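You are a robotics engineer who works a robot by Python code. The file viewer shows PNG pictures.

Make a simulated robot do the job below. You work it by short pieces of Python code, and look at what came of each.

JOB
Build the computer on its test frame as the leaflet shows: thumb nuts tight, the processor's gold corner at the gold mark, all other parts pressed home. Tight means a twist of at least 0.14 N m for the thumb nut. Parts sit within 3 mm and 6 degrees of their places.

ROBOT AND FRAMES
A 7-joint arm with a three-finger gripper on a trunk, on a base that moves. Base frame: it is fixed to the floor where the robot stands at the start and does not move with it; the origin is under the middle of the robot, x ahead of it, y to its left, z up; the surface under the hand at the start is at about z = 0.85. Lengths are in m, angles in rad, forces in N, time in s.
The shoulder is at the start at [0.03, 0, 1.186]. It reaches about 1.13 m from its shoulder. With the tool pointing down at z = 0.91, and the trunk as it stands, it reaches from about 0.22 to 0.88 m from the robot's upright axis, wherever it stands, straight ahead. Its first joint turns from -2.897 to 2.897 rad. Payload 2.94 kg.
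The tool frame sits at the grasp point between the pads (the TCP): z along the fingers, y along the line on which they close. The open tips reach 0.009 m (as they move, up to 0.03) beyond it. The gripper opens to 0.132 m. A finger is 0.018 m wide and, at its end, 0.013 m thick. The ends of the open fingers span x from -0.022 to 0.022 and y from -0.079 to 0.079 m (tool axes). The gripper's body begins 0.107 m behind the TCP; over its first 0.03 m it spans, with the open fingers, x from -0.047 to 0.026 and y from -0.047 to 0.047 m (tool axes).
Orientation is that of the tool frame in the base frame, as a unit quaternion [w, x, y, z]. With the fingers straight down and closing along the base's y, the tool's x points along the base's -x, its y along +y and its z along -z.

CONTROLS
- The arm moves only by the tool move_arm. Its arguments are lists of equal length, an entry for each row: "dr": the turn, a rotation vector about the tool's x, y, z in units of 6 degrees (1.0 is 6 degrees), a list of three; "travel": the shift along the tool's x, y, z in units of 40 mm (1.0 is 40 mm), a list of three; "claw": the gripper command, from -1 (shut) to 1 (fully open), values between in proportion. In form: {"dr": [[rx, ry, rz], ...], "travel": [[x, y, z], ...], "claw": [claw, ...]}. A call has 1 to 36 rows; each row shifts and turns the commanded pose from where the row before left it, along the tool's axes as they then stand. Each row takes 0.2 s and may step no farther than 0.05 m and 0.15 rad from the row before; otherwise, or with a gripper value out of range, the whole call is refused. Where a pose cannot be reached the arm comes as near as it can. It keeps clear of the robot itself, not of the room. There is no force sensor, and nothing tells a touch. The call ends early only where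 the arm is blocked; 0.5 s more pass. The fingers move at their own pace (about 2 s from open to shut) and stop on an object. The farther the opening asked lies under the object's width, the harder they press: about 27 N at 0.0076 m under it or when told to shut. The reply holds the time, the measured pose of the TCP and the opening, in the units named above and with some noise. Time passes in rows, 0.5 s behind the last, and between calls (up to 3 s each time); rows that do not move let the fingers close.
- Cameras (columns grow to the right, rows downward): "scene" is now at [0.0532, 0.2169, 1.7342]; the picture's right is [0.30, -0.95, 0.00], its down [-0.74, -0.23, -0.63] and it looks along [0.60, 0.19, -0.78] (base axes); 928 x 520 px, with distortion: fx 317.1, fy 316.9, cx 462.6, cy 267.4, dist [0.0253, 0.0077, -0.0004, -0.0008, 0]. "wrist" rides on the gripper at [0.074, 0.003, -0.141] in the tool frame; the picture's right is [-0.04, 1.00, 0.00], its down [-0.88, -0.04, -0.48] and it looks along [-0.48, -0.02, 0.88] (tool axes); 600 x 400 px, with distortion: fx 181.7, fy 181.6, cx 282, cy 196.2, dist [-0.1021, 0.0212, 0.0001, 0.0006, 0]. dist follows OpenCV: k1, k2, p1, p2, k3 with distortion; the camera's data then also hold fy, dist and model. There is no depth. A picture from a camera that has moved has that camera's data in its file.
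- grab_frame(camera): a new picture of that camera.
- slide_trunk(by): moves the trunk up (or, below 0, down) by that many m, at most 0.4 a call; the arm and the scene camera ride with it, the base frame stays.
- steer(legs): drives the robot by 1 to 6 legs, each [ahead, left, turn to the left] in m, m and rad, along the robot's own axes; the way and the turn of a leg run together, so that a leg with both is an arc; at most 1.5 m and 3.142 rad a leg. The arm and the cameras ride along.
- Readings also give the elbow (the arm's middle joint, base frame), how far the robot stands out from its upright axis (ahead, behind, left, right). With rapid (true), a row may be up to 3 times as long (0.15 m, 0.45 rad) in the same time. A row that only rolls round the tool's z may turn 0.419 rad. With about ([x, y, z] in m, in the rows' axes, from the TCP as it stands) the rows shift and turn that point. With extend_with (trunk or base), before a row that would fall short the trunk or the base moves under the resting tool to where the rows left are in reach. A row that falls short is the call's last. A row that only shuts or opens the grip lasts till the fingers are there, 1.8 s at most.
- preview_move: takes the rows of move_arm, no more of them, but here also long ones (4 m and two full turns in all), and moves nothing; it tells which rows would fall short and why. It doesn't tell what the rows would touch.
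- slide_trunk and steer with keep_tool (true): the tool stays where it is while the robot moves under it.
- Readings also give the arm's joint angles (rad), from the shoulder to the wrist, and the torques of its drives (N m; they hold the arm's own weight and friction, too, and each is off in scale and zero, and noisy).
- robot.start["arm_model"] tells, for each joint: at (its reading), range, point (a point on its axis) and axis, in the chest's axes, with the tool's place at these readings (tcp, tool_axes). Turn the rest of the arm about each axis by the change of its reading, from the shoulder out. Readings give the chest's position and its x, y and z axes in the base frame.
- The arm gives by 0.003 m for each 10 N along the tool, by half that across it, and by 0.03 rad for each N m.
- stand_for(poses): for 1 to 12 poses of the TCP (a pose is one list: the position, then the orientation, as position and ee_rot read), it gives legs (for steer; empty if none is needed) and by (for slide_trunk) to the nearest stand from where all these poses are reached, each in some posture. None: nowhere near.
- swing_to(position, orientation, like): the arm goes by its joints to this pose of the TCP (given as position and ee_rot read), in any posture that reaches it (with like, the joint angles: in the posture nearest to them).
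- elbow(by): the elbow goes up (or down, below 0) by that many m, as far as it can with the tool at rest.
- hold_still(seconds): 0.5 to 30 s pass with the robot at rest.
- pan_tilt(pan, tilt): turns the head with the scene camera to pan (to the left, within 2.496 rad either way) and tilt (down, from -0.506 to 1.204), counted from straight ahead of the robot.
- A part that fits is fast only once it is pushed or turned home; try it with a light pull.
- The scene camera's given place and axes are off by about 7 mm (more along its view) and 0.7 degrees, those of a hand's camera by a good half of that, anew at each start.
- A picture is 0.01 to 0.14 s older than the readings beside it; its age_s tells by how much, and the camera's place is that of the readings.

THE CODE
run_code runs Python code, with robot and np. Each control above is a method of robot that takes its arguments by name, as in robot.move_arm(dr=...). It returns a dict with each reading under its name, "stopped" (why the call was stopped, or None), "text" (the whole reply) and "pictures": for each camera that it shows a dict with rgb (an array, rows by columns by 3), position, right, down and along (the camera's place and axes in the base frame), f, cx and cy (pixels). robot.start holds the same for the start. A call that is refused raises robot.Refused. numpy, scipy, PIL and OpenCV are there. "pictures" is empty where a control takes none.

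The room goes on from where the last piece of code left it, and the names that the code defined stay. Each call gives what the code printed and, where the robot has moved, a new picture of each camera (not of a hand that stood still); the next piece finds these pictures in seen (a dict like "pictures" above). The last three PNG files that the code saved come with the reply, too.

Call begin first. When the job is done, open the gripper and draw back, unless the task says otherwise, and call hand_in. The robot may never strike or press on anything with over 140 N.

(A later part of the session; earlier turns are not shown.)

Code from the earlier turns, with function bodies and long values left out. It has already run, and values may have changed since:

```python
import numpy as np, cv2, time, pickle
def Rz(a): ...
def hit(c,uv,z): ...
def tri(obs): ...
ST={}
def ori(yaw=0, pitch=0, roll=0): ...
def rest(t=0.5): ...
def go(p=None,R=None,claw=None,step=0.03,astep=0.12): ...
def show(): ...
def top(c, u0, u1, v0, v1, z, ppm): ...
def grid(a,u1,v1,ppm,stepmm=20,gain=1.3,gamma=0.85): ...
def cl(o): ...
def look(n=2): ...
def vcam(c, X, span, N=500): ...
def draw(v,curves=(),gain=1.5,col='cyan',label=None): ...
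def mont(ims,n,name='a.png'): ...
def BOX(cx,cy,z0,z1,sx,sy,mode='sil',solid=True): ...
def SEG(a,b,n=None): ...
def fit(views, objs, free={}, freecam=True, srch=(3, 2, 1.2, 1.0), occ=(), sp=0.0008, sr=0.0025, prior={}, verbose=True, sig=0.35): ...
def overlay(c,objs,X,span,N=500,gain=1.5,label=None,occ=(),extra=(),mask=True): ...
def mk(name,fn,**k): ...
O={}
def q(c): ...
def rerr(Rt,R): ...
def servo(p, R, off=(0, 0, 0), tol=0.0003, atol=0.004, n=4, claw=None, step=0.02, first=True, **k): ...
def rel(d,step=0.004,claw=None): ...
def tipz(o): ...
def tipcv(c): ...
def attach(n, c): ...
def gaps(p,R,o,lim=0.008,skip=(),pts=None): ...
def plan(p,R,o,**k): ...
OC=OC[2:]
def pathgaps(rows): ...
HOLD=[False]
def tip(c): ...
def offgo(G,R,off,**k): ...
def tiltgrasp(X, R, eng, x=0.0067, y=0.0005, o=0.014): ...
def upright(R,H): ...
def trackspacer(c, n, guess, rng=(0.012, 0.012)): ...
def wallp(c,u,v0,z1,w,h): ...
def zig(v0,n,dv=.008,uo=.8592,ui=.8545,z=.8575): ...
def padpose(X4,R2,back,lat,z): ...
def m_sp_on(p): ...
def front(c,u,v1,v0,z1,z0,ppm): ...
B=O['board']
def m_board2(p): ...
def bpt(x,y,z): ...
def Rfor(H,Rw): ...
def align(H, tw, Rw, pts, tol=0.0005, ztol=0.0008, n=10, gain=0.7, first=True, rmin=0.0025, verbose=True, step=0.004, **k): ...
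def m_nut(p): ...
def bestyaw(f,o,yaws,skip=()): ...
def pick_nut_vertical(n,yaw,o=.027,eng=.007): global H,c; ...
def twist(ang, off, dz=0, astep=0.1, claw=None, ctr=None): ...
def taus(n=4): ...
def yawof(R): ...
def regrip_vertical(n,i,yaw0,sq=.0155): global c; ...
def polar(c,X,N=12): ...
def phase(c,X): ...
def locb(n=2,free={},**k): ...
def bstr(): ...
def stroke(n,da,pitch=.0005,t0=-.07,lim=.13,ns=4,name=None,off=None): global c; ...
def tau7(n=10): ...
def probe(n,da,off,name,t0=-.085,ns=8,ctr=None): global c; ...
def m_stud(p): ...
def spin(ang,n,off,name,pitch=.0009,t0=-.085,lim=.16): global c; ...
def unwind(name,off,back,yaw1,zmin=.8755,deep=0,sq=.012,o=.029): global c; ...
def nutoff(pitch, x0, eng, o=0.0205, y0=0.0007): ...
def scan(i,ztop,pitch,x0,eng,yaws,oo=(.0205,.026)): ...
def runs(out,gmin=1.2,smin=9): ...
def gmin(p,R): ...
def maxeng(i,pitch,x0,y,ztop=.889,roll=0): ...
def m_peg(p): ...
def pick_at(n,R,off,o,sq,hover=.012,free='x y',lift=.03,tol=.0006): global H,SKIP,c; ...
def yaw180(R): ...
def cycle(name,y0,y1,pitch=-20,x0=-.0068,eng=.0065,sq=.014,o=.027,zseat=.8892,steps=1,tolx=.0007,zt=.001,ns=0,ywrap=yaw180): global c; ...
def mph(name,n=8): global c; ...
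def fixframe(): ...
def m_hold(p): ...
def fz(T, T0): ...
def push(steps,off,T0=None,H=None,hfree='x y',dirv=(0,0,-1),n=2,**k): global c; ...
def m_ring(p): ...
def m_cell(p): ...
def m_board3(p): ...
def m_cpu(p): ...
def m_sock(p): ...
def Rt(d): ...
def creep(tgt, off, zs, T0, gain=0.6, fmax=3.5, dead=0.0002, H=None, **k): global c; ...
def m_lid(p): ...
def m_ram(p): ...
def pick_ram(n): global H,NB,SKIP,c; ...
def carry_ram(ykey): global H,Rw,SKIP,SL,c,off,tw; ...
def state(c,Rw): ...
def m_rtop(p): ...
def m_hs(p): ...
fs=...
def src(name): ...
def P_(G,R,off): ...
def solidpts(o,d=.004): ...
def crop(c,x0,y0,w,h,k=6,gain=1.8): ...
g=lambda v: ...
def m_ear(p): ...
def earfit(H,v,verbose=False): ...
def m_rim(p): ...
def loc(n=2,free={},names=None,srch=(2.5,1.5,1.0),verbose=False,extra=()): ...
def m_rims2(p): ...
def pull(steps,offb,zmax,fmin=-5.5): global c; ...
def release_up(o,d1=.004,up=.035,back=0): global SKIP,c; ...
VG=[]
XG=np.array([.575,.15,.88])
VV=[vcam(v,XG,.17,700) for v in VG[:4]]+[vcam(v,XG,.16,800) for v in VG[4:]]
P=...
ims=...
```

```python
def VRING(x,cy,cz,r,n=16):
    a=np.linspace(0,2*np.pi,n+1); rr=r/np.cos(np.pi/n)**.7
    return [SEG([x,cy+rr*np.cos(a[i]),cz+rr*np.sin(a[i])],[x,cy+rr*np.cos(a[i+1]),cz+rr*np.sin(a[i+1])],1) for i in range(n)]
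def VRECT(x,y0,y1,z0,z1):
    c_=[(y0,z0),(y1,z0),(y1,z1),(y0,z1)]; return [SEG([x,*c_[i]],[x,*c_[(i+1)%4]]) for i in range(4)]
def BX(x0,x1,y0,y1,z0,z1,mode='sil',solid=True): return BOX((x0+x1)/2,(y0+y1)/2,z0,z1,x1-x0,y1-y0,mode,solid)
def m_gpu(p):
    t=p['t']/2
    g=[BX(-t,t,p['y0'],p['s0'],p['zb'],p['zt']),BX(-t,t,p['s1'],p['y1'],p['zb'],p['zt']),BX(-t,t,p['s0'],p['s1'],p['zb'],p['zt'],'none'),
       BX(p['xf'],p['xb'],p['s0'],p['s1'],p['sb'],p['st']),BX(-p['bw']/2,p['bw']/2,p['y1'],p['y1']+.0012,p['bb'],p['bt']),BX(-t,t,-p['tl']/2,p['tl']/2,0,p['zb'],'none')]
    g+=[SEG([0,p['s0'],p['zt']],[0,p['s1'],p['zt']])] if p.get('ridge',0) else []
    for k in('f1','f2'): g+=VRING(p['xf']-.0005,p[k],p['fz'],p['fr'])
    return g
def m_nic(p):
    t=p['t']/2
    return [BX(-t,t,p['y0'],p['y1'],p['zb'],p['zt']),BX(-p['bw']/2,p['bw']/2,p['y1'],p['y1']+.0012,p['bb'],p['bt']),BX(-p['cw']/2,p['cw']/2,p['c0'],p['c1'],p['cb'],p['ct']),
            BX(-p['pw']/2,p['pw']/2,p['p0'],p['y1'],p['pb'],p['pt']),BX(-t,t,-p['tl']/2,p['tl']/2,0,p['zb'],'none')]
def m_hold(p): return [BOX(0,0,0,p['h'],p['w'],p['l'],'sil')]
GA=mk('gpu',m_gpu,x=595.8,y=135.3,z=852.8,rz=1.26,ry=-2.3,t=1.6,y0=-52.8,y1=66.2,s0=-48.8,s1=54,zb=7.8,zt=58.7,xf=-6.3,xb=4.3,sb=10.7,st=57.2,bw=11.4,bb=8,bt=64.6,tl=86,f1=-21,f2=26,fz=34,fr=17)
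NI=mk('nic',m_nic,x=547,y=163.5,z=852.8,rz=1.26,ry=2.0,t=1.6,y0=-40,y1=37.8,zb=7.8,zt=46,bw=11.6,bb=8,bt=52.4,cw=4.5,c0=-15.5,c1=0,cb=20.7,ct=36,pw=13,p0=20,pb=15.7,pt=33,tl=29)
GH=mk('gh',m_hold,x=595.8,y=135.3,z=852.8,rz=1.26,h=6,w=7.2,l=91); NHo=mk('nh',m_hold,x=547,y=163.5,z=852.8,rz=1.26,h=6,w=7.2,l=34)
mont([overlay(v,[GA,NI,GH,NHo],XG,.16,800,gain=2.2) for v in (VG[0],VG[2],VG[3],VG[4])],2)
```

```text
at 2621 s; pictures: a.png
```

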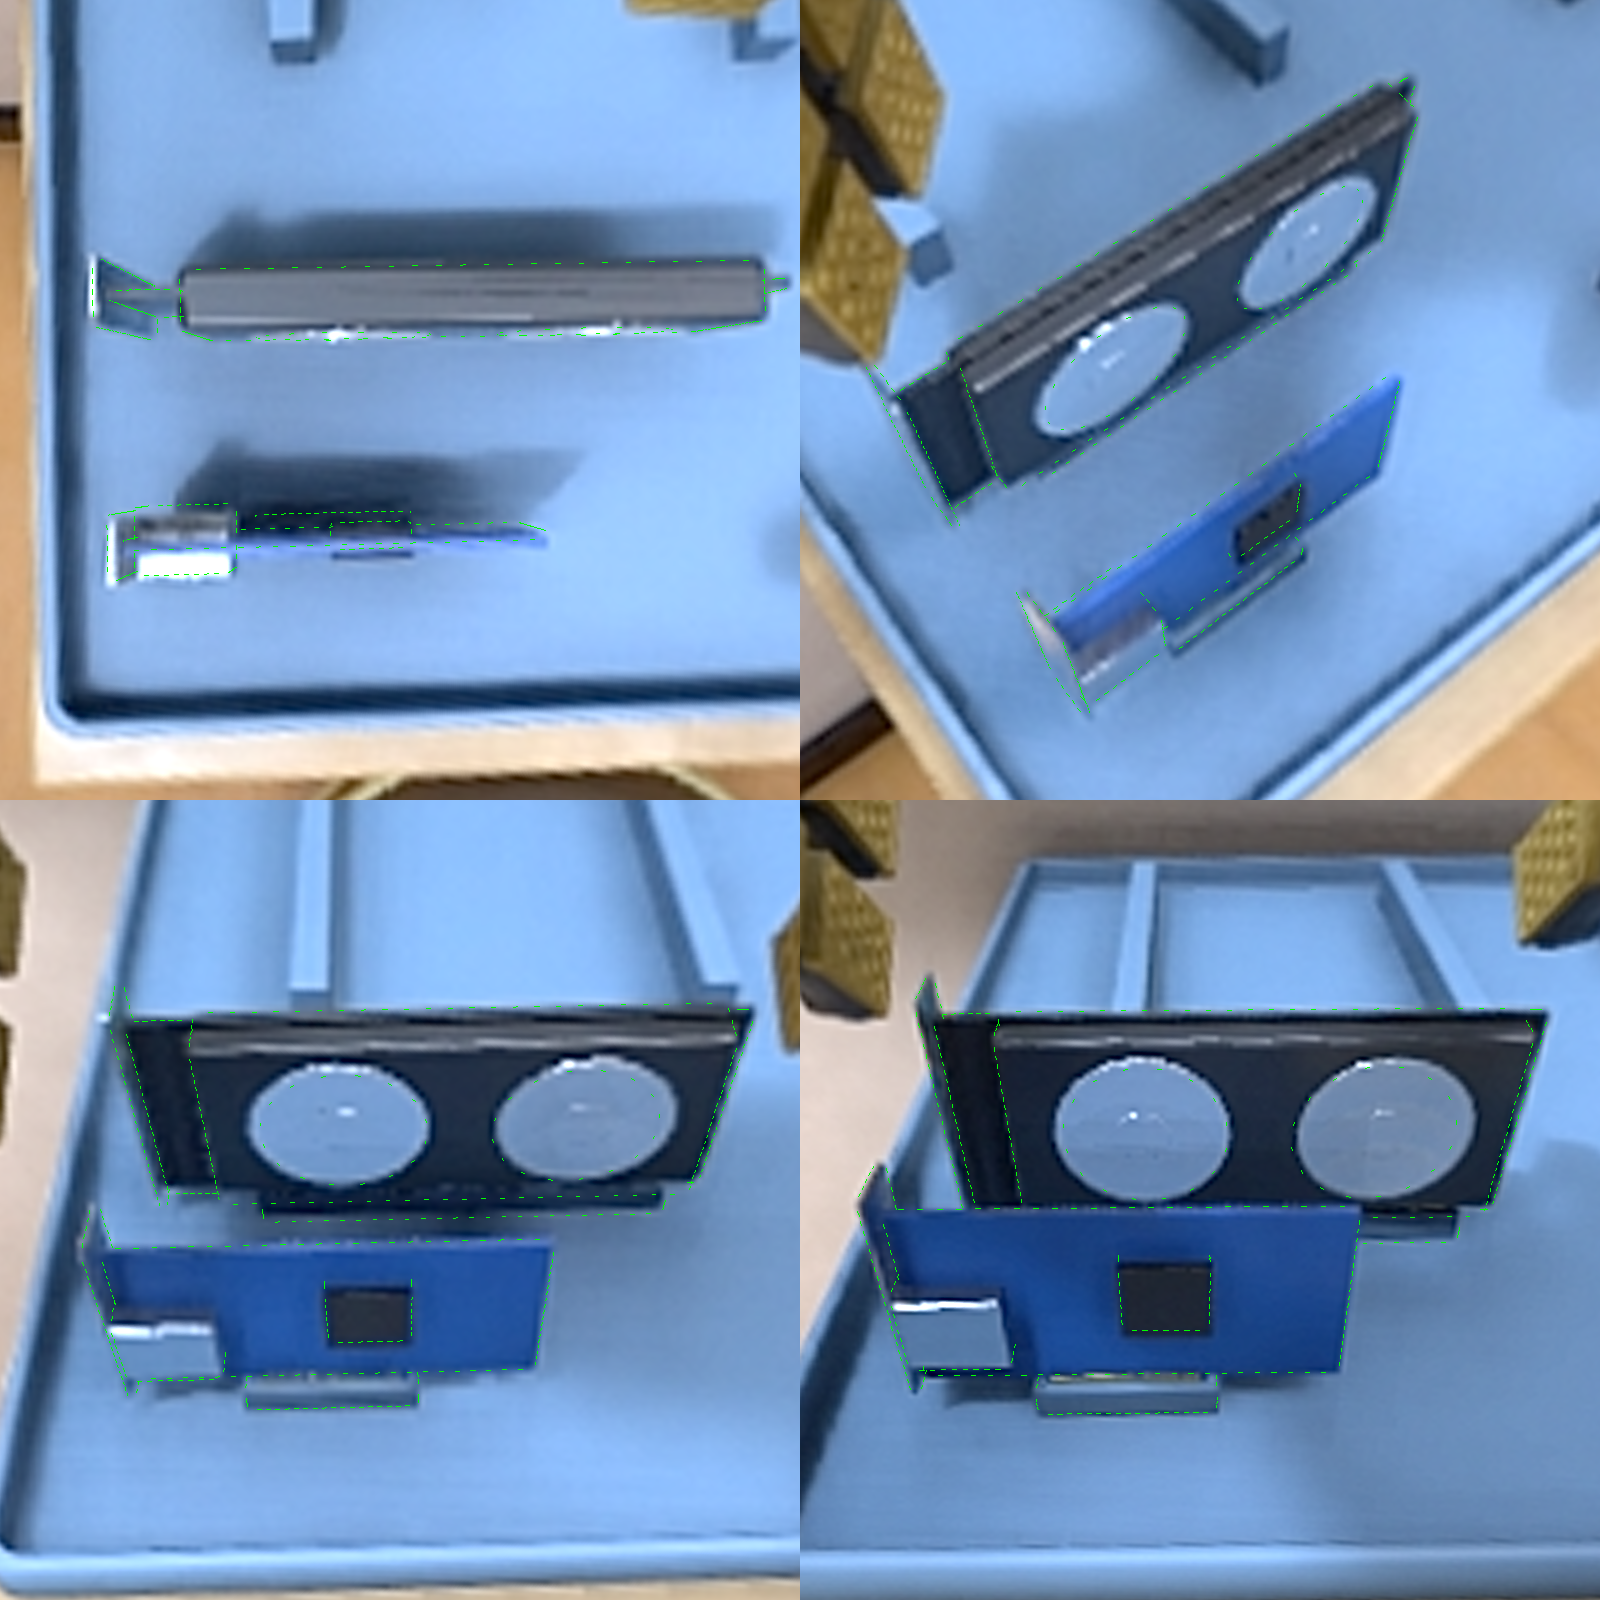

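```python
OC[:]=[o for o in OC if o.name not in('gpu','nic')]
NI.par['ry']=np.radians(.5)
gd='y0 y1 s0 s1 zb zt xf xb sb st bw bt f1 f2 fz fr'; nd='y0 y1 zb zt bw bt cw c0 c1 cb ct pw p0 pb pt'
for it in range(2):
    st=fit(VG[:5],[GA,NI,GH,NHo],{'gpu':'x rz ry '+gd,'nic':'x rz ry '+nd,'gh':'x y l','nh':'x y l'},srch=(2.5,1.5,1,1),verbose=it==1,prior={('gh','l'):.001,('nh','l'):.001})
GB=GA.copy(); GB.par['ry']=np.radians(2.5)
st=fit(VG[5:],[GB,NI,GH,NHo],{'gpu':'x y rz ry'},srch=(3,2,1.2,1))
for v in VG: print(np.round(v['d']*1000,1))
mont([overlay(v,[g,NI,GH,NHo],XG,.16,800,gain=2.2) for v,g in ((VG[1],GA),(VG[3],GA),(VG[5],GB),(VG[6],GB))],2)
```

```text
gpu x=597.58(0.45) rz=1.16(0.11)d ry=-3.16(0.19)d y0=-53.53(0.43) y1=66.60(0.36) s0=-50.92(0.42) s1=54.65(0.37) zb=6.58(0.67) zt=57.62(0.39) xf=-6.21(0.14) xb=3.54(0.16) sb=2.77(0.47) st=55.71(0.33) bw=11.22(0.17) bt=62.88(0.53) f1=-23.68(0.42) f2=26.65(0.40) fz=33.14(0.33) fr=18.40(0.11) n 1040 med 0.18
nic x=544.66(0.42) rz=0.66(0.12)d ry=4.45(0.25)d y0=-39.81(0.39) y1=37.47(0.36) zb=9.31(0.34) zt=46.00(0.28) bw=11.96(0.20) bt=51.54(0.45) cw=1.88(0.21) c0=-15.97(0.38) c1=0.12(0.38) cb=18.71(0.36) ct=37.08(3.75) pw=12.55(0.25) p0=20.01(0.39) pb=16.81(0.37) pt=32.68(0.69) n 805 med 0.18
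gh x=596.19(0.65) y=135.77(4.00) l=91.02(1.00) n 6 med 0.12
nh x=545.82(0.40) y=163.38(0.39) l=34.60(0.27) n 127 med 0.17
gpu x=596.58(0.16) y=134.60(0.11) rz=1.25(0.13)d ry=2.53(0.21)d n 415 med 0.28
[ 0.7  0.3  0.9 -0.  -0.9 -0.5]
[-0.3  0.6 -0.1  0.8  0.8  1.6]
[ 0.1 -0.2 -0.2  0.5  0.2 -2.6]
[-0.4 -0.4 -0.8 -0.2 -0.6  1. ]
[-0.  -0.2 -0.7  0.6  0.1 -0.2]
[-0.5 -0.8 -0.1  0.2  2.7 -2.4]
[-0.7 -0.6  1.8 -0.4  0.4  1.1]
at 2621 s; pictures: a.png
```

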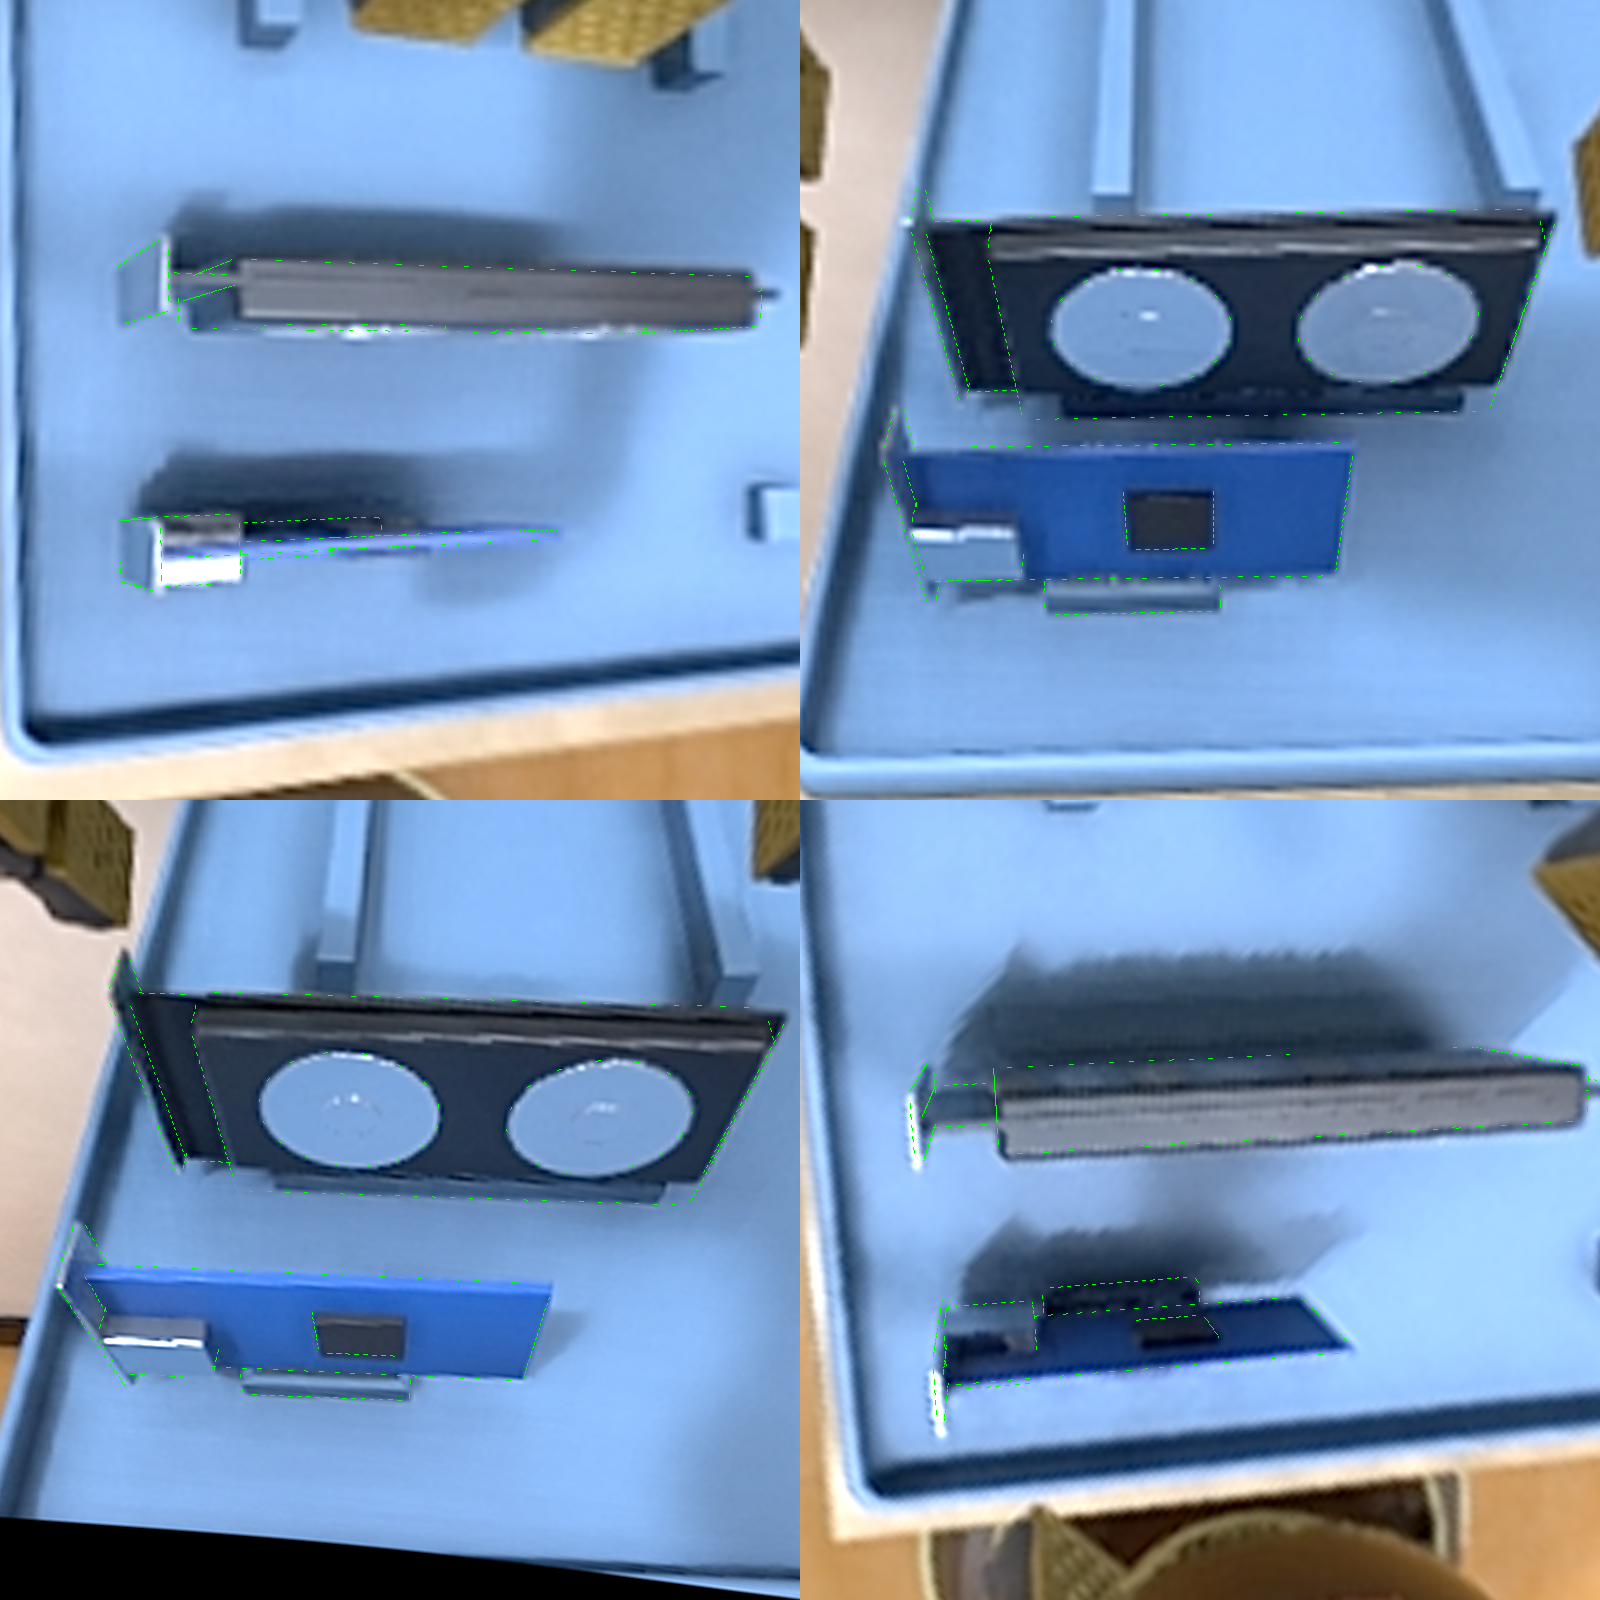

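```python
P2={'b1l':{0:(245,55),3:(260,177),5:(314,159),1:(238,38)},'b1r':{0:(281,55),3:(292,177),5:(350,159),1:(272,40)},'b2l':{3:(595,175),5:(707,171),0:(642,52)},'b2r':{3:(627,174),5:(750,171),0:(678,52)},'b1far':{4:(336,62)}}
for k,d in P2.items():
    if len(d)>1:
        X_,r=tri([(VV[i],uv) for i,uv in d.items()]); print(k,np.round(X_*1000,1),np.round(np.abs(r).max(),1)); zb_=X_[2]
print(hit(VV[4],(336,62),zb_),hit(VV[4],(584,62),zb_))
```

```text
b1l [650.3 176.1 871.4] 2.9
b1r [651.  167.  870.8] 3.8
b2l [652.4  74.6 870.1] 3.6
b2r [652.4  64.7 870.5] 0.5
[0.8118 0.1785 0.8705] [0.8127 0.0748 0.8705]
at 2621 s; pictures: none, as the robot has not moved
```

```python
def m_bars(p): return [BOX(0,sg*p['d'],0,p['h'],p['l'],p['w'],'all') for sg in(-1,1)]
BR=mk('bars',m_bars,x=732,y=122.3,z=852.8,rz=1.26,d=51,h=18,l=161,w=9.3)
GA.par.update(sb=.0102,zb=.0075,s0=-.0495,xb=.004); NI.par.update(cw=.0046,ct=.0355,cb=.0203,zb=.0082,ry=np.radians(3))
GH.par.update(x=.5966,y=.1353)
def m_hold(p): return [BOX(0,0,0,p['h'],p['w'],p['l'],'sil')]
pri={('gh','l'):.0005,('nh','l'):.0005,('gpu','sb'):.0003,('nic','cw'):.0003,('nic','ct'):.0003,('nic','cb'):.0005}
st=fit(VG[:5],[GA,NI,GH,NHo,BR],{'bars':'x y rz d h l w'},freecam=False,srch=(3,2,1.2),verbose=False)
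GB=GA.copy('gpuB'); GB.par.update(ry=np.radians(2.5),x=.5966,y=.1346)
st=fit(VG[:5],[GA,NI,GH,NHo,BR],{'gpu':'x rz ry '+gd,'nic':'x rz ry '+nd,'gh':'x y l','nh':'x y l','bars':'x y rz d h l w'},srch=(1.5,1,1),prior=pri)
for k in gd.split(): GB.par[k]=GA.par[k]
st=fit(VG[5:],[GB,NI,GH,NHo,BR],{'gpuB':'x y rz ry'},srch=(2,1.2,1))
for v in VG: print(np.round(v['d']*1000,1))
mont([overlay(v,[g,NI,GH,NHo,BR],XG,.16,800,gain=2.2) for v,g in ((VG[0],GA),(VG[3],GA),(VG[5],GB),(VG[6],GB))],2)
```

```text
gpu x=597.69(0.44) rz=1.11(0.10)d ry=-3.24(0.19)d y0=-53.43(0.41) y1=66.64(0.36) s0=-50.85(0.41) s1=54.70(0.36) zb=6.50(0.61) zt=57.69(0.35) xf=-6.18(0.14) xb=3.59(0.16) sb=10.36(0.25) st=55.84(0.27) bw=11.25(0.17) bt=63.07(0.52) f1=-23.63(0.41) f2=26.70(0.39) fz=33.25(0.26) fr=18.41(0.11) n 1036 med 0.20
nic x=545.11(0.41) rz=0.59(0.12)d ry=3.86(0.26)d y0=-39.78(0.38) y1=37.47(0.36) zb=8.36(0.32) zt=46.11(0.24) bw=11.97(0.19) bt=51.71(0.43) cw=4.85(0.23) c0=-15.86(0.37) c1=0.01(0.37) cb=20.15(0.27) ct=35.53(0.29) pw=12.64(0.26) p0=19.82(0.39) pb=16.69(0.34) pt=31.82(0.69) n 760 med 0.20
gh x=596.57(0.43) y=135.85(0.46) l=91.07(0.39) n 65 med 0.11
nh x=545.92(0.39) y=163.42(0.38) l=34.63(0.25) n 117 med 0.16
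bars x=732.88(0.62) y=121.65(0.42) rz=1.24(0.08)d d=52.20(0.12) h=17.04(0.27) l=160.65(0.52) w=9.28(0.11) n 717 med 0.12
gpuB x=596.85(0.15) y=135.10(0.08) rz=1.54(0.11)d ry=2.52(0.21)d n 415 med 0.25
[ 0.7  0.1  0.4 -1.6  0.2 -1.4]
[-0.3  0.6 -0.1  0.1  0.2  0. ]
[-0.1 -0.2  0.2  0.8 -1.5 -0.6]
[-0.4 -0.4 -0.8 -0.4 -0.7  1. ]
[-0.  -0.1 -0.6  0.6 -0.3  0.6]
[-0.7 -0.2  0.5 -0.8 -1.1  2.2]
[-0.4 -0.6  1.7  1.4 -0.5  3.2]
at 2621 s; pictures: a.png
```

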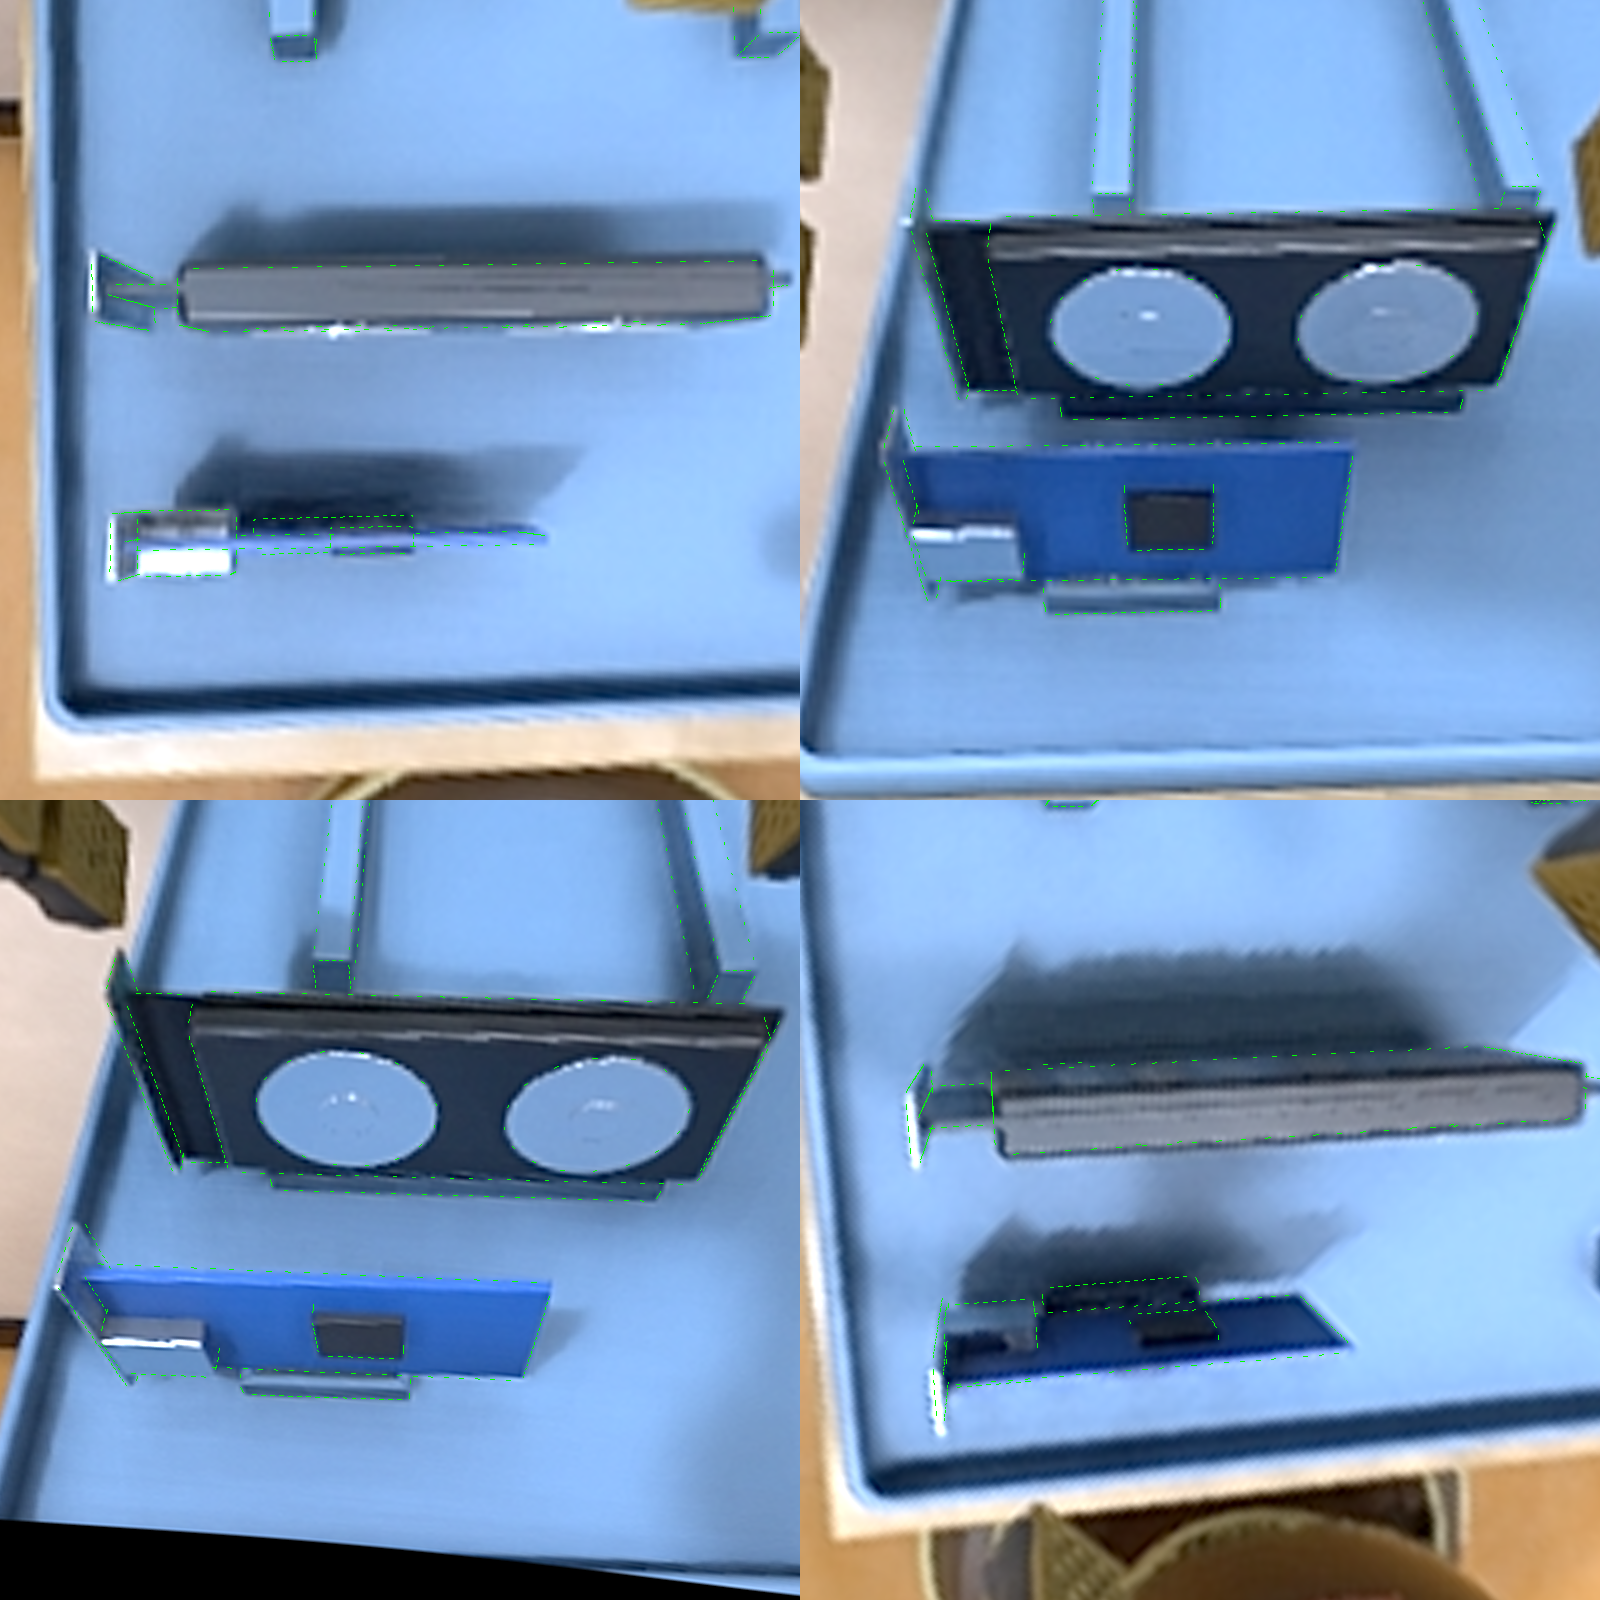

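```python
for k in 'y0 y1 s0 s1 f1 f2'.split(): GB.par[k]-=.0006
GB.par['y']+=.0006; GB.par['zb']=.0078; GB.par['xb']=.0038; GB.name='gpu'; GPU=GB
for o in (GPU,NI,GH,NHo,BR): O[o.name]=o
NT=['nic','nh','bars']
PG=8; RG=ori(-90+1.26,PG)
GL=np.array([-.0012,.0009,.0418]); TG=np.array([0,.0009,tipz(.010)])
RWG=Rz(np.radians(1.26)); X0=np.array([.5969,GH.par['y'],.8528]); XGr=X0+RWG@GL
plan(P_(XGr,RG,TG),RG,.024,lim=.02)
SL=bpt(B.par['ax'],B.par['ay'],0); RWB=Rz(B.par['rz']); RG2=ori(-90+np.degrees(B.par['rz']),PG); print(SL)
for o_ in(.010,.02): plan(P_(SL+RWB@GL,RG2,TG),RG2,o_,lim=.02)
go(np.array([.58,.14,.985]),ori(-100,4),cl(.04),step=.02); show()
ST['bp']=np.zeros(3); ST['ba']=np.zeros(3)
offgo(XGr+[0,0,.04],RG,TG,claw=cl(.026),step=.015); show()
c=loc(5,names=NT,free={'gpu':'x y rz ry'},verbose=True); print(q(c)); VG.append(c)
mont([overlay(c,[GPU,NI,GH,NHo,BR],XG+[.02,0,0],.16,900,gain=2.2,extra=tipcv(c))],1)
```

```text
gaps {'gpu': 3.7} shelf 0.025 q [-0.33 -0.25  1.12  0.97 -0.14  1.34  1.91]
[ 0.5932 -0.2883  0.8753]
gaps {'board': 19.2} shelf 0.034 q [ 0.44 -0.19  1.11  0.85 -0.13  1.31  1.16]
gaps {'board': 14.6} shelf 0.034 q [ 0.44 -0.19  1.11  0.85 -0.13  1.31  1.16]
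p [0.5771 0.141  0.9851] err mm [-2.9  1.   0.1] rot [-0.006 -0.003  0.004] open 0.0404 q [-0.31 -0.31  1.04  1.   -0.07  1.43  2.06] clr 0.038
p [0.5901 0.1415 0.9632] err mm [-4.6  0.8 -0. ] rot [-0.002  0.001  0.003] open 0.0264 q [-0.34 -0.26  1.05  0.99 -0.14  1.4   1.9 ] clr 0.027
gpu x=597.29(0.20) y=135.42(0.19) rz=1.22(0.12)d ry=1.07(0.27)d n 215 med 0.35
nic:149/0.40 nh:17/0.37 bars:165/0.15 gpu:215/0.35
at 2624 s; pictures: scene, wrist, a.png
```

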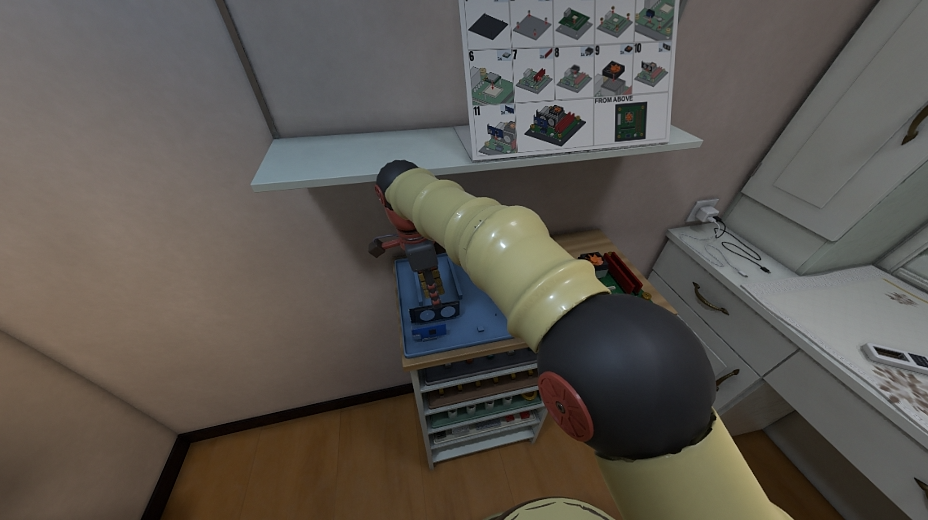

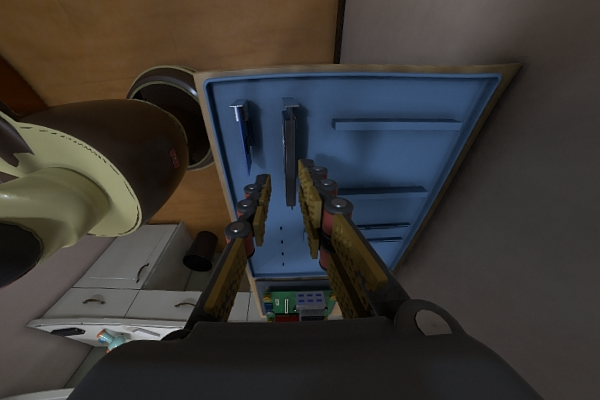

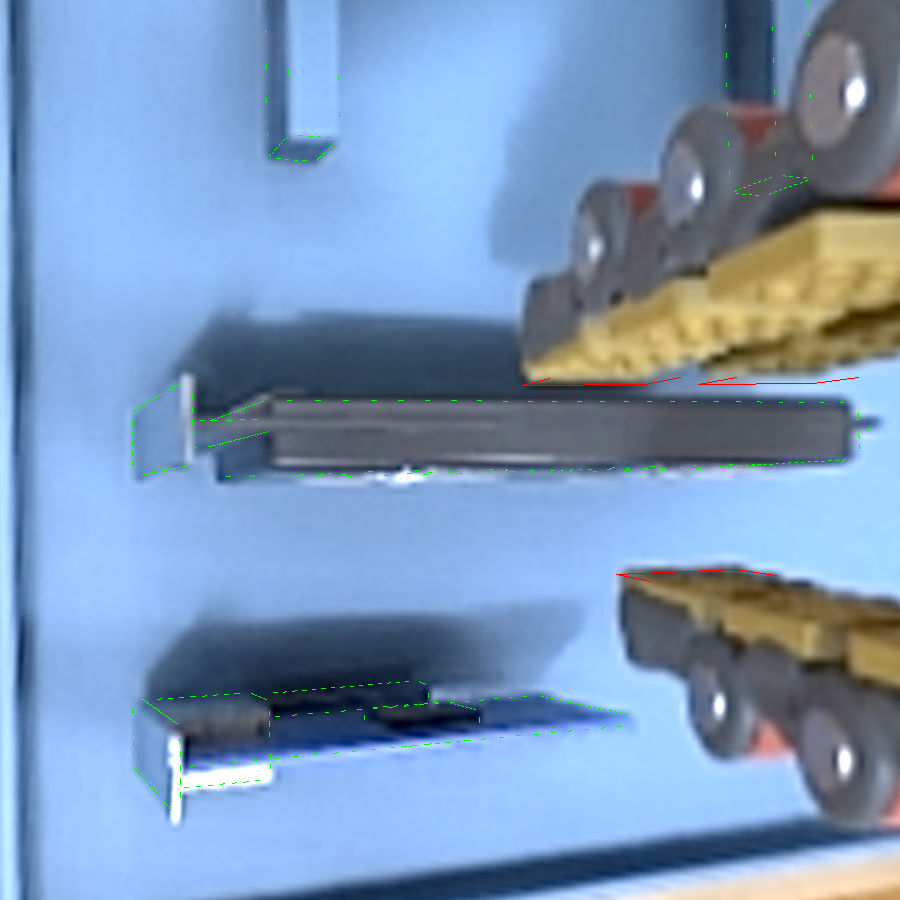

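```python
GPU.par.update(x=.59685,y=.1357,rz=np.radians(1.4),ry=np.radians(2.5),xf=-.0068,xb=.0042)
ST['bp']=ST['cp']-c['p']; ST['ba']=rerr(ST['cR'],c['R'])
GL=np.array([-.0013,.0009,.0418]); XGr=X0+RWG@GL
c=servo(XGr+[0,0,.02],RG,off=TG,tol=.0008,n=3,step=.008,names=NT)
c=servo(XGr+[0,0,.005],RG,off=TG,tol=.0007,n=3,step=.004,names=NT)
c=servo(XGr,RG,off=TG,tol=.0006,n=4,step=.004,names=NT); show(); print(gaps(c['p'],c['R'],.026,lim=.02))
c=loc(5,names=NT); VG.append(c); print(q(c))
mont([overlay(c,[GPU,NI,GH,NHo,BR],XG+[.02,0,0],.16,900,gain=2.2,extra=tipcv(c))],1)
```

```text
servo [-1.67  0.93  0.9 ] [ 1.6 -2.9 -1. ] sd [0.19 0.14 0.3 ]
  servo [ 0.55  0.33 -0.39] [ 1.9 -1.1 -1.3] sd [0.19 0.15 0.31]
  servo [ 0.03 -1.12 -0.26] [-3.3  6.8 -0.9] sd [0.16 0.12 0.29]
  servo [-0.58 -0.5  -0.01] [-3.2  5.6 -0.7] sd [0.16 0.12 0.29]
  servo [-0.3   0.31 -0.29] [-3.   5.8 -1. ] sd [0.17 0.12 0.29]
  servo [ 0.71 -0.34  0.22] [-3.8 -2.3 -0.9] sd [0.15 0.11 0.28]
  servo [-0.05  0.6   0.19] [-4.5 -3.7 -1.1] sd [0.16 0.11 0.29]
  servo [0.02 0.64 0.09] [-4.5 -3.5 -1.1] sd [0.16 0.11 0.29]
  servo [-0.04 -0.66 -0.21] [-4.1 -3.4 -0.9] sd [0.16 0.11 0.29]
  servo [-0.03 -0.6  -0.2 ] [-4.3 -3.3 -0.9] sd [0.16 0.12 0.29]
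p [0.5958 0.1409 0.924 ] err mm [-2.7  0.3  1.3] rot [ 0.004 -0.001  0.007] open 0.0264 q [-0.33 -0.26  1.11  0.99 -0.13  1.34  1.91] clr 0.023
{'gpu': 4.3, 'nic': 19.0}
nic:119/0.33 nh:18/0.11 bars:157/0.14
at 2630 s; pictures: scene, wrist, a.png
```

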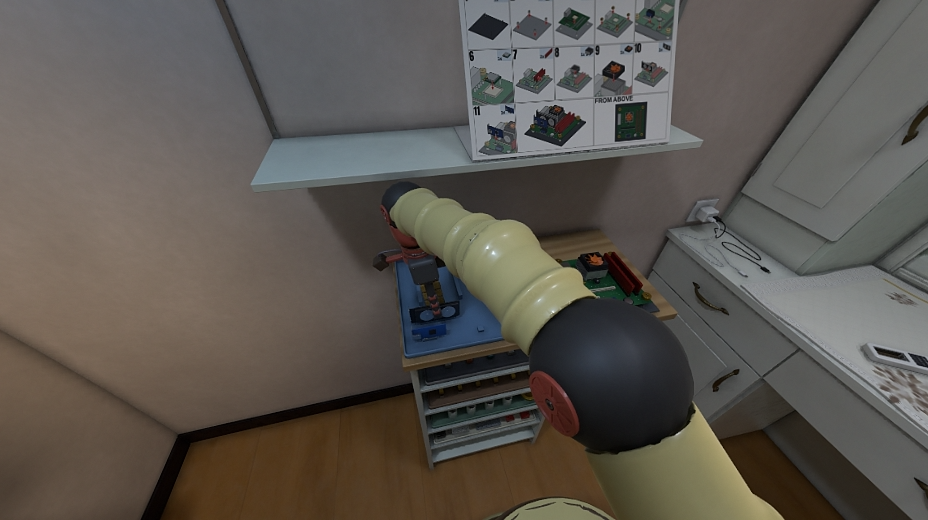

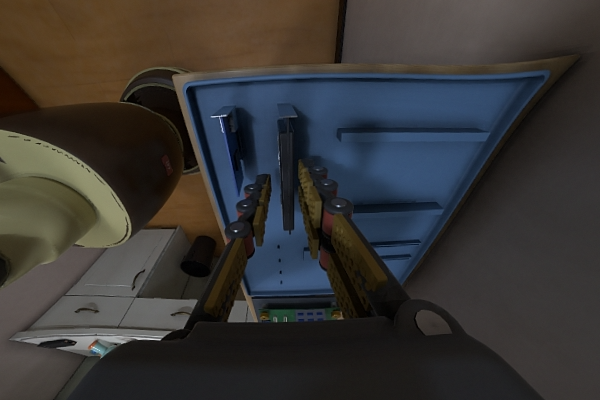

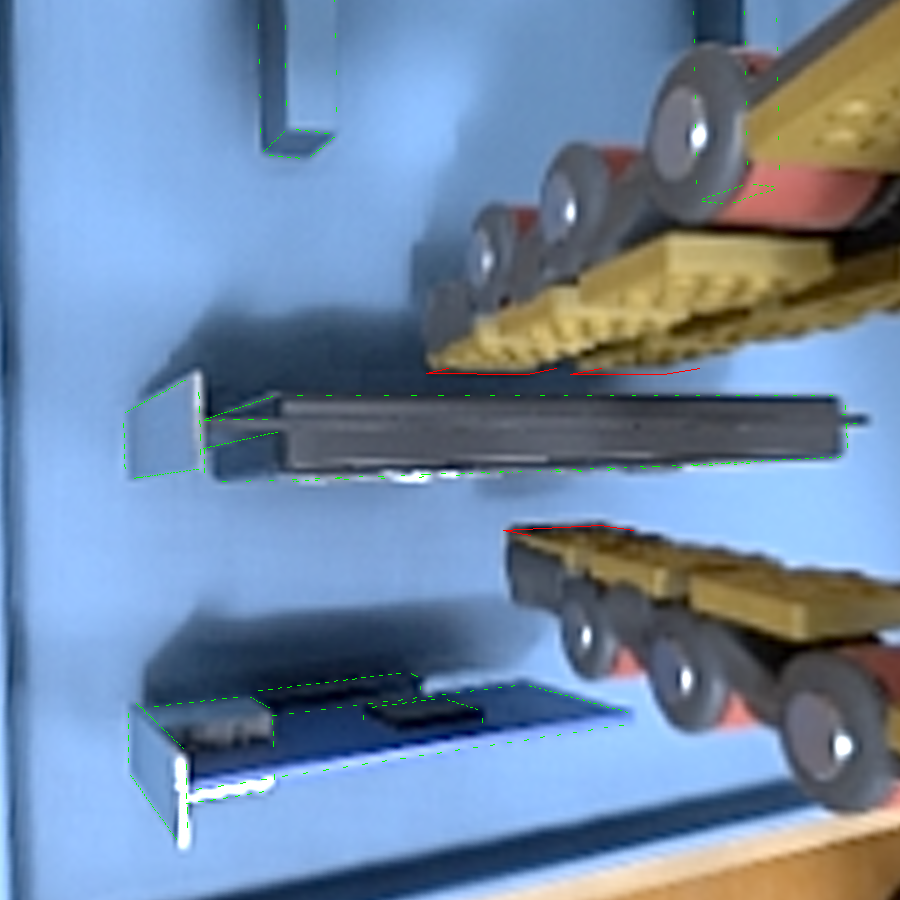

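```python
T0=taus(2); SKIP={'gpu','gh'}
go(claw=cl(.018)); go(claw=cl(.002)); rest(.5); show(); print(np.round(fz(ST['tau'],T0),1))
GPU.par.update(ry=0,x=.5969)
c=loc(6,names=NT); VGa=c; print(q(c))
def endview(c,o,pts,span=.03,N=450,gain=2.2,occ=()):
    t,R=o.wpose(c); return [overlay(c,[o],t+R@np.array(p),span,N,gain=gain,occ=occ) for p in pts]
mont([overlay(c,[GPU,NI,GH,NHo,BR],XG+[.02,0,0],.16,900,gain=2.2,extra=tipcv(c))],1)
mont(endview(c,GPU,[(0,.067,.035),(0,.054,.056),(0,-.054,.057)],.035,550),3,'b.png')
```

```text
p [0.5967 0.1411 0.9234] err mm [-1.8  0.5  0.7] rot [-0.     0.001  0.005] open 0.0119 q [-0.33 -0.26  1.11  0.99 -0.13  1.34  1.91] clr 0.021
[ 0.1  0.2 -0.2]
nic:138/0.39 nh:17/0.25 bars:165/0.11
at 2633 s; pictures: scene, wrist, a.png, b.png
```

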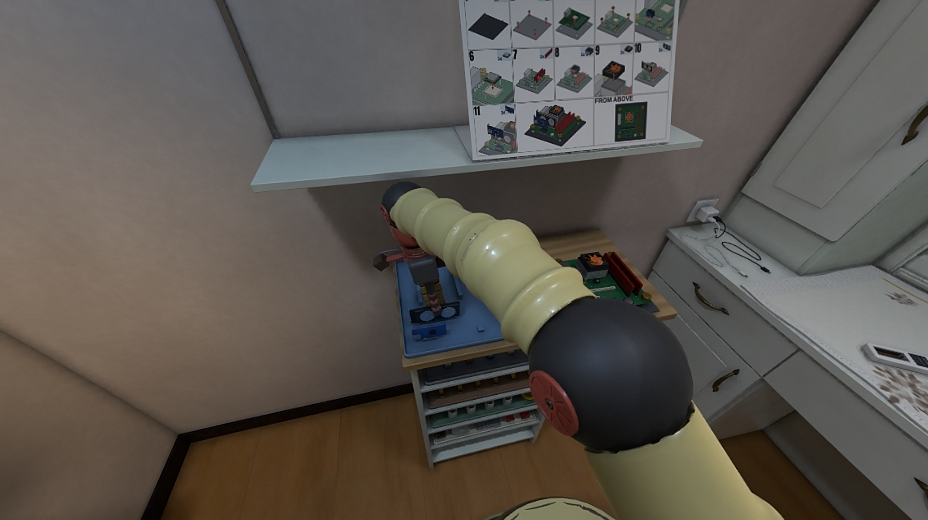

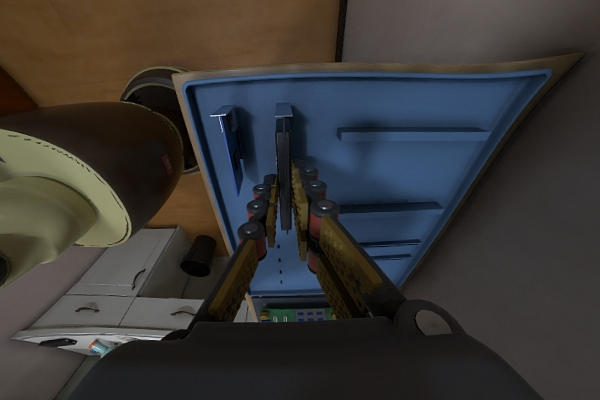

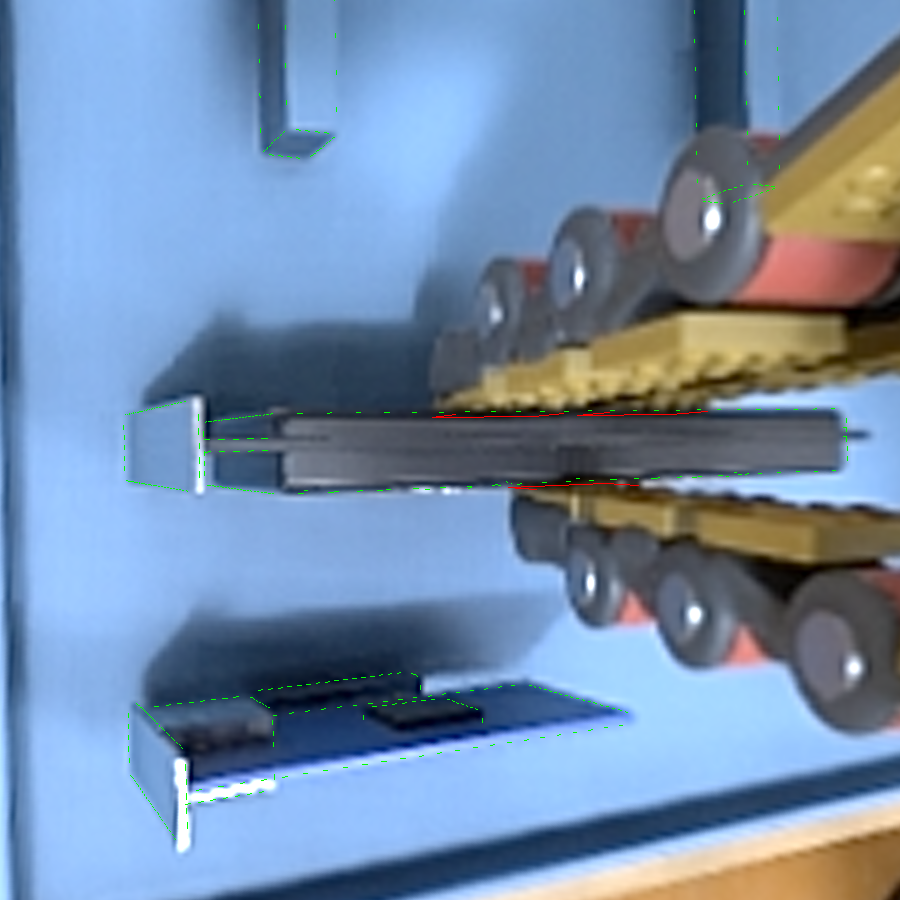

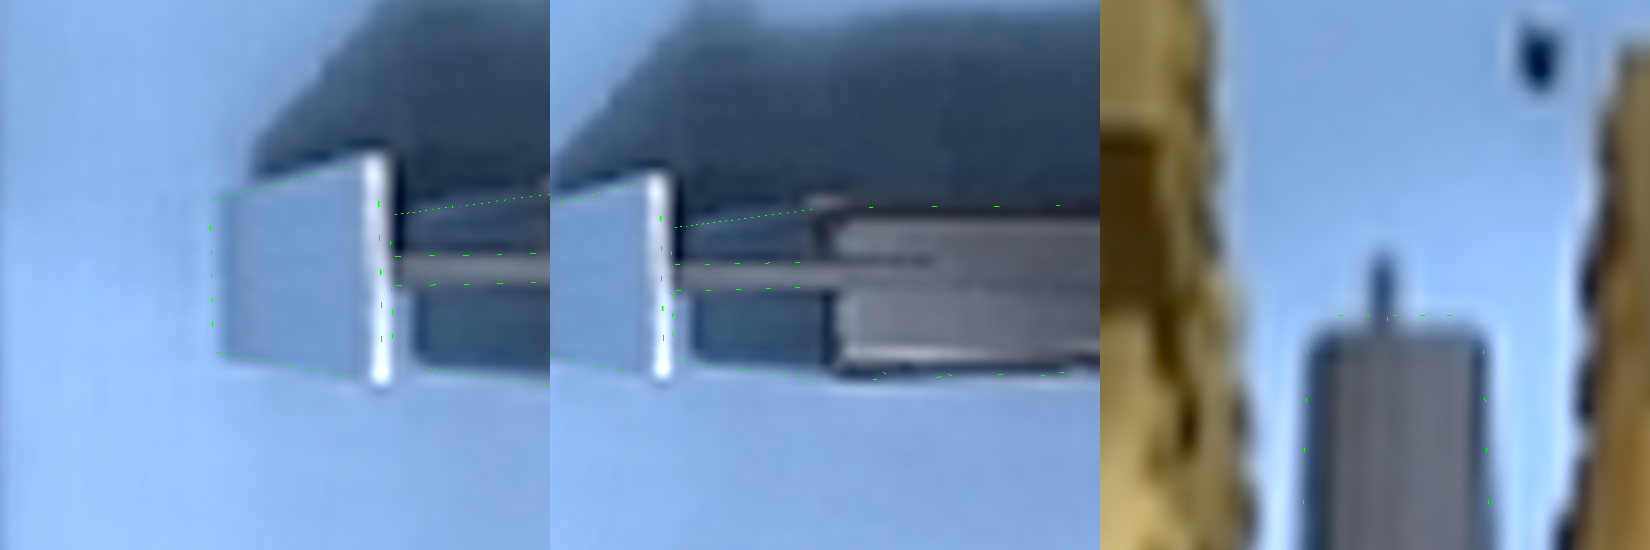

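```python
GPU.par.update(xf=-.0071,xb=.0047,s0=-.0505)
g=GPU.copy(); fit([VGa],[g],{'gpu':'x y rz ry'},freecam=False,srch=(1.2,1,1)); 
H=attach('gpu',VGa); print(H); gpu0=dict(GPU.par); GPU.par['z']=0; HOLD[0]=True
ST['bp']=ST['cp']-c['p']; ST['ba']=rerr(ST['cR'],c['R'])
for d in(.003,.003,.004,.005): rel([0,0,d],step=.003); print(np.round(fz(ST['tau'],T0),1))
c=loc(6,names=NT); VGb=c
rel([-.020,0,0],step=.005); c=loc(6,names=NT); VGc=c; show()
def hfit(v,free='y rx rz',H_=None,srch=(1.2,1,1)):
    h=(H_ or H).copy(); fit([v],[h],{h.name:free},freecam=False,srch=srch); return h
for v in(VGa,VGb,VGc): hfit(v)
t,R=GH.pose(); L=[(np.array([t+R@[x,y,.006] for y in(-.05,.05)]),'red') for x in(0,)]
mont([overlay(VGc,[GH],t+R@[0,y,.006],.03,550,gain=2.4,extra=[(np.array([t+R@[0,y+k,.006]]),'red') for k in(-.008,0,.008)]) for y in(.04,0,-.04)]+sum([endview(v,H,[(0,.067,.035)],.035,550) for v in(VGa,VGb,VGc)],[]),3)
```

```text
gpu x=597.25(0.26) y=135.61(0.18) rz=1.30(0.13)d ry=-0.31(0.26)d n 151 med 0.33
gpu_h x=4.81 y=2.28 z=70.49 rx=0.00d ry=0.00d rz=0.00d t=1.60 y0=-54.03 y1=66.04 s0=-50.50 s1=54.10 zb=7.80 zt=57.69 xf=-7.10 xb=4.70 sb=10.36 st=55.84 bw=11.25 bb=8.00 bt=63.07 tl=86.00 f1=-24.23 f2=26.10 fz=33.25 fr=18.41
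[ 0.1  0.1 -1.3]
[ 0.1  0.3 -0.6]
[ 0.5 -0.2 -1.1]
[ 0.3  0.1 -1.7]
p [0.575  0.1412 0.9376] err mm [-3.5  0.6 -0.1] rot [-0.001  0.003  0.005] open 0.0119 q [-0.34 -0.31  1.11  1.03 -0.13  1.35  1.92] clr 0.041
gpu_h y=2.62(0.26) rx=-0.29(0.27)d rz=0.14(0.12)d n 152 med 0.32
gpu_h y=2.46(0.24) rx=-0.12(0.25)d rz=0.10(0.12)d n 153 med 0.27
gpu_h y=2.61(0.25) rx=-0.23(0.26)d rz=0.12(0.12)d n 150 med 0.24
at 2637 s; pictures: scene, wrist, a.png
```

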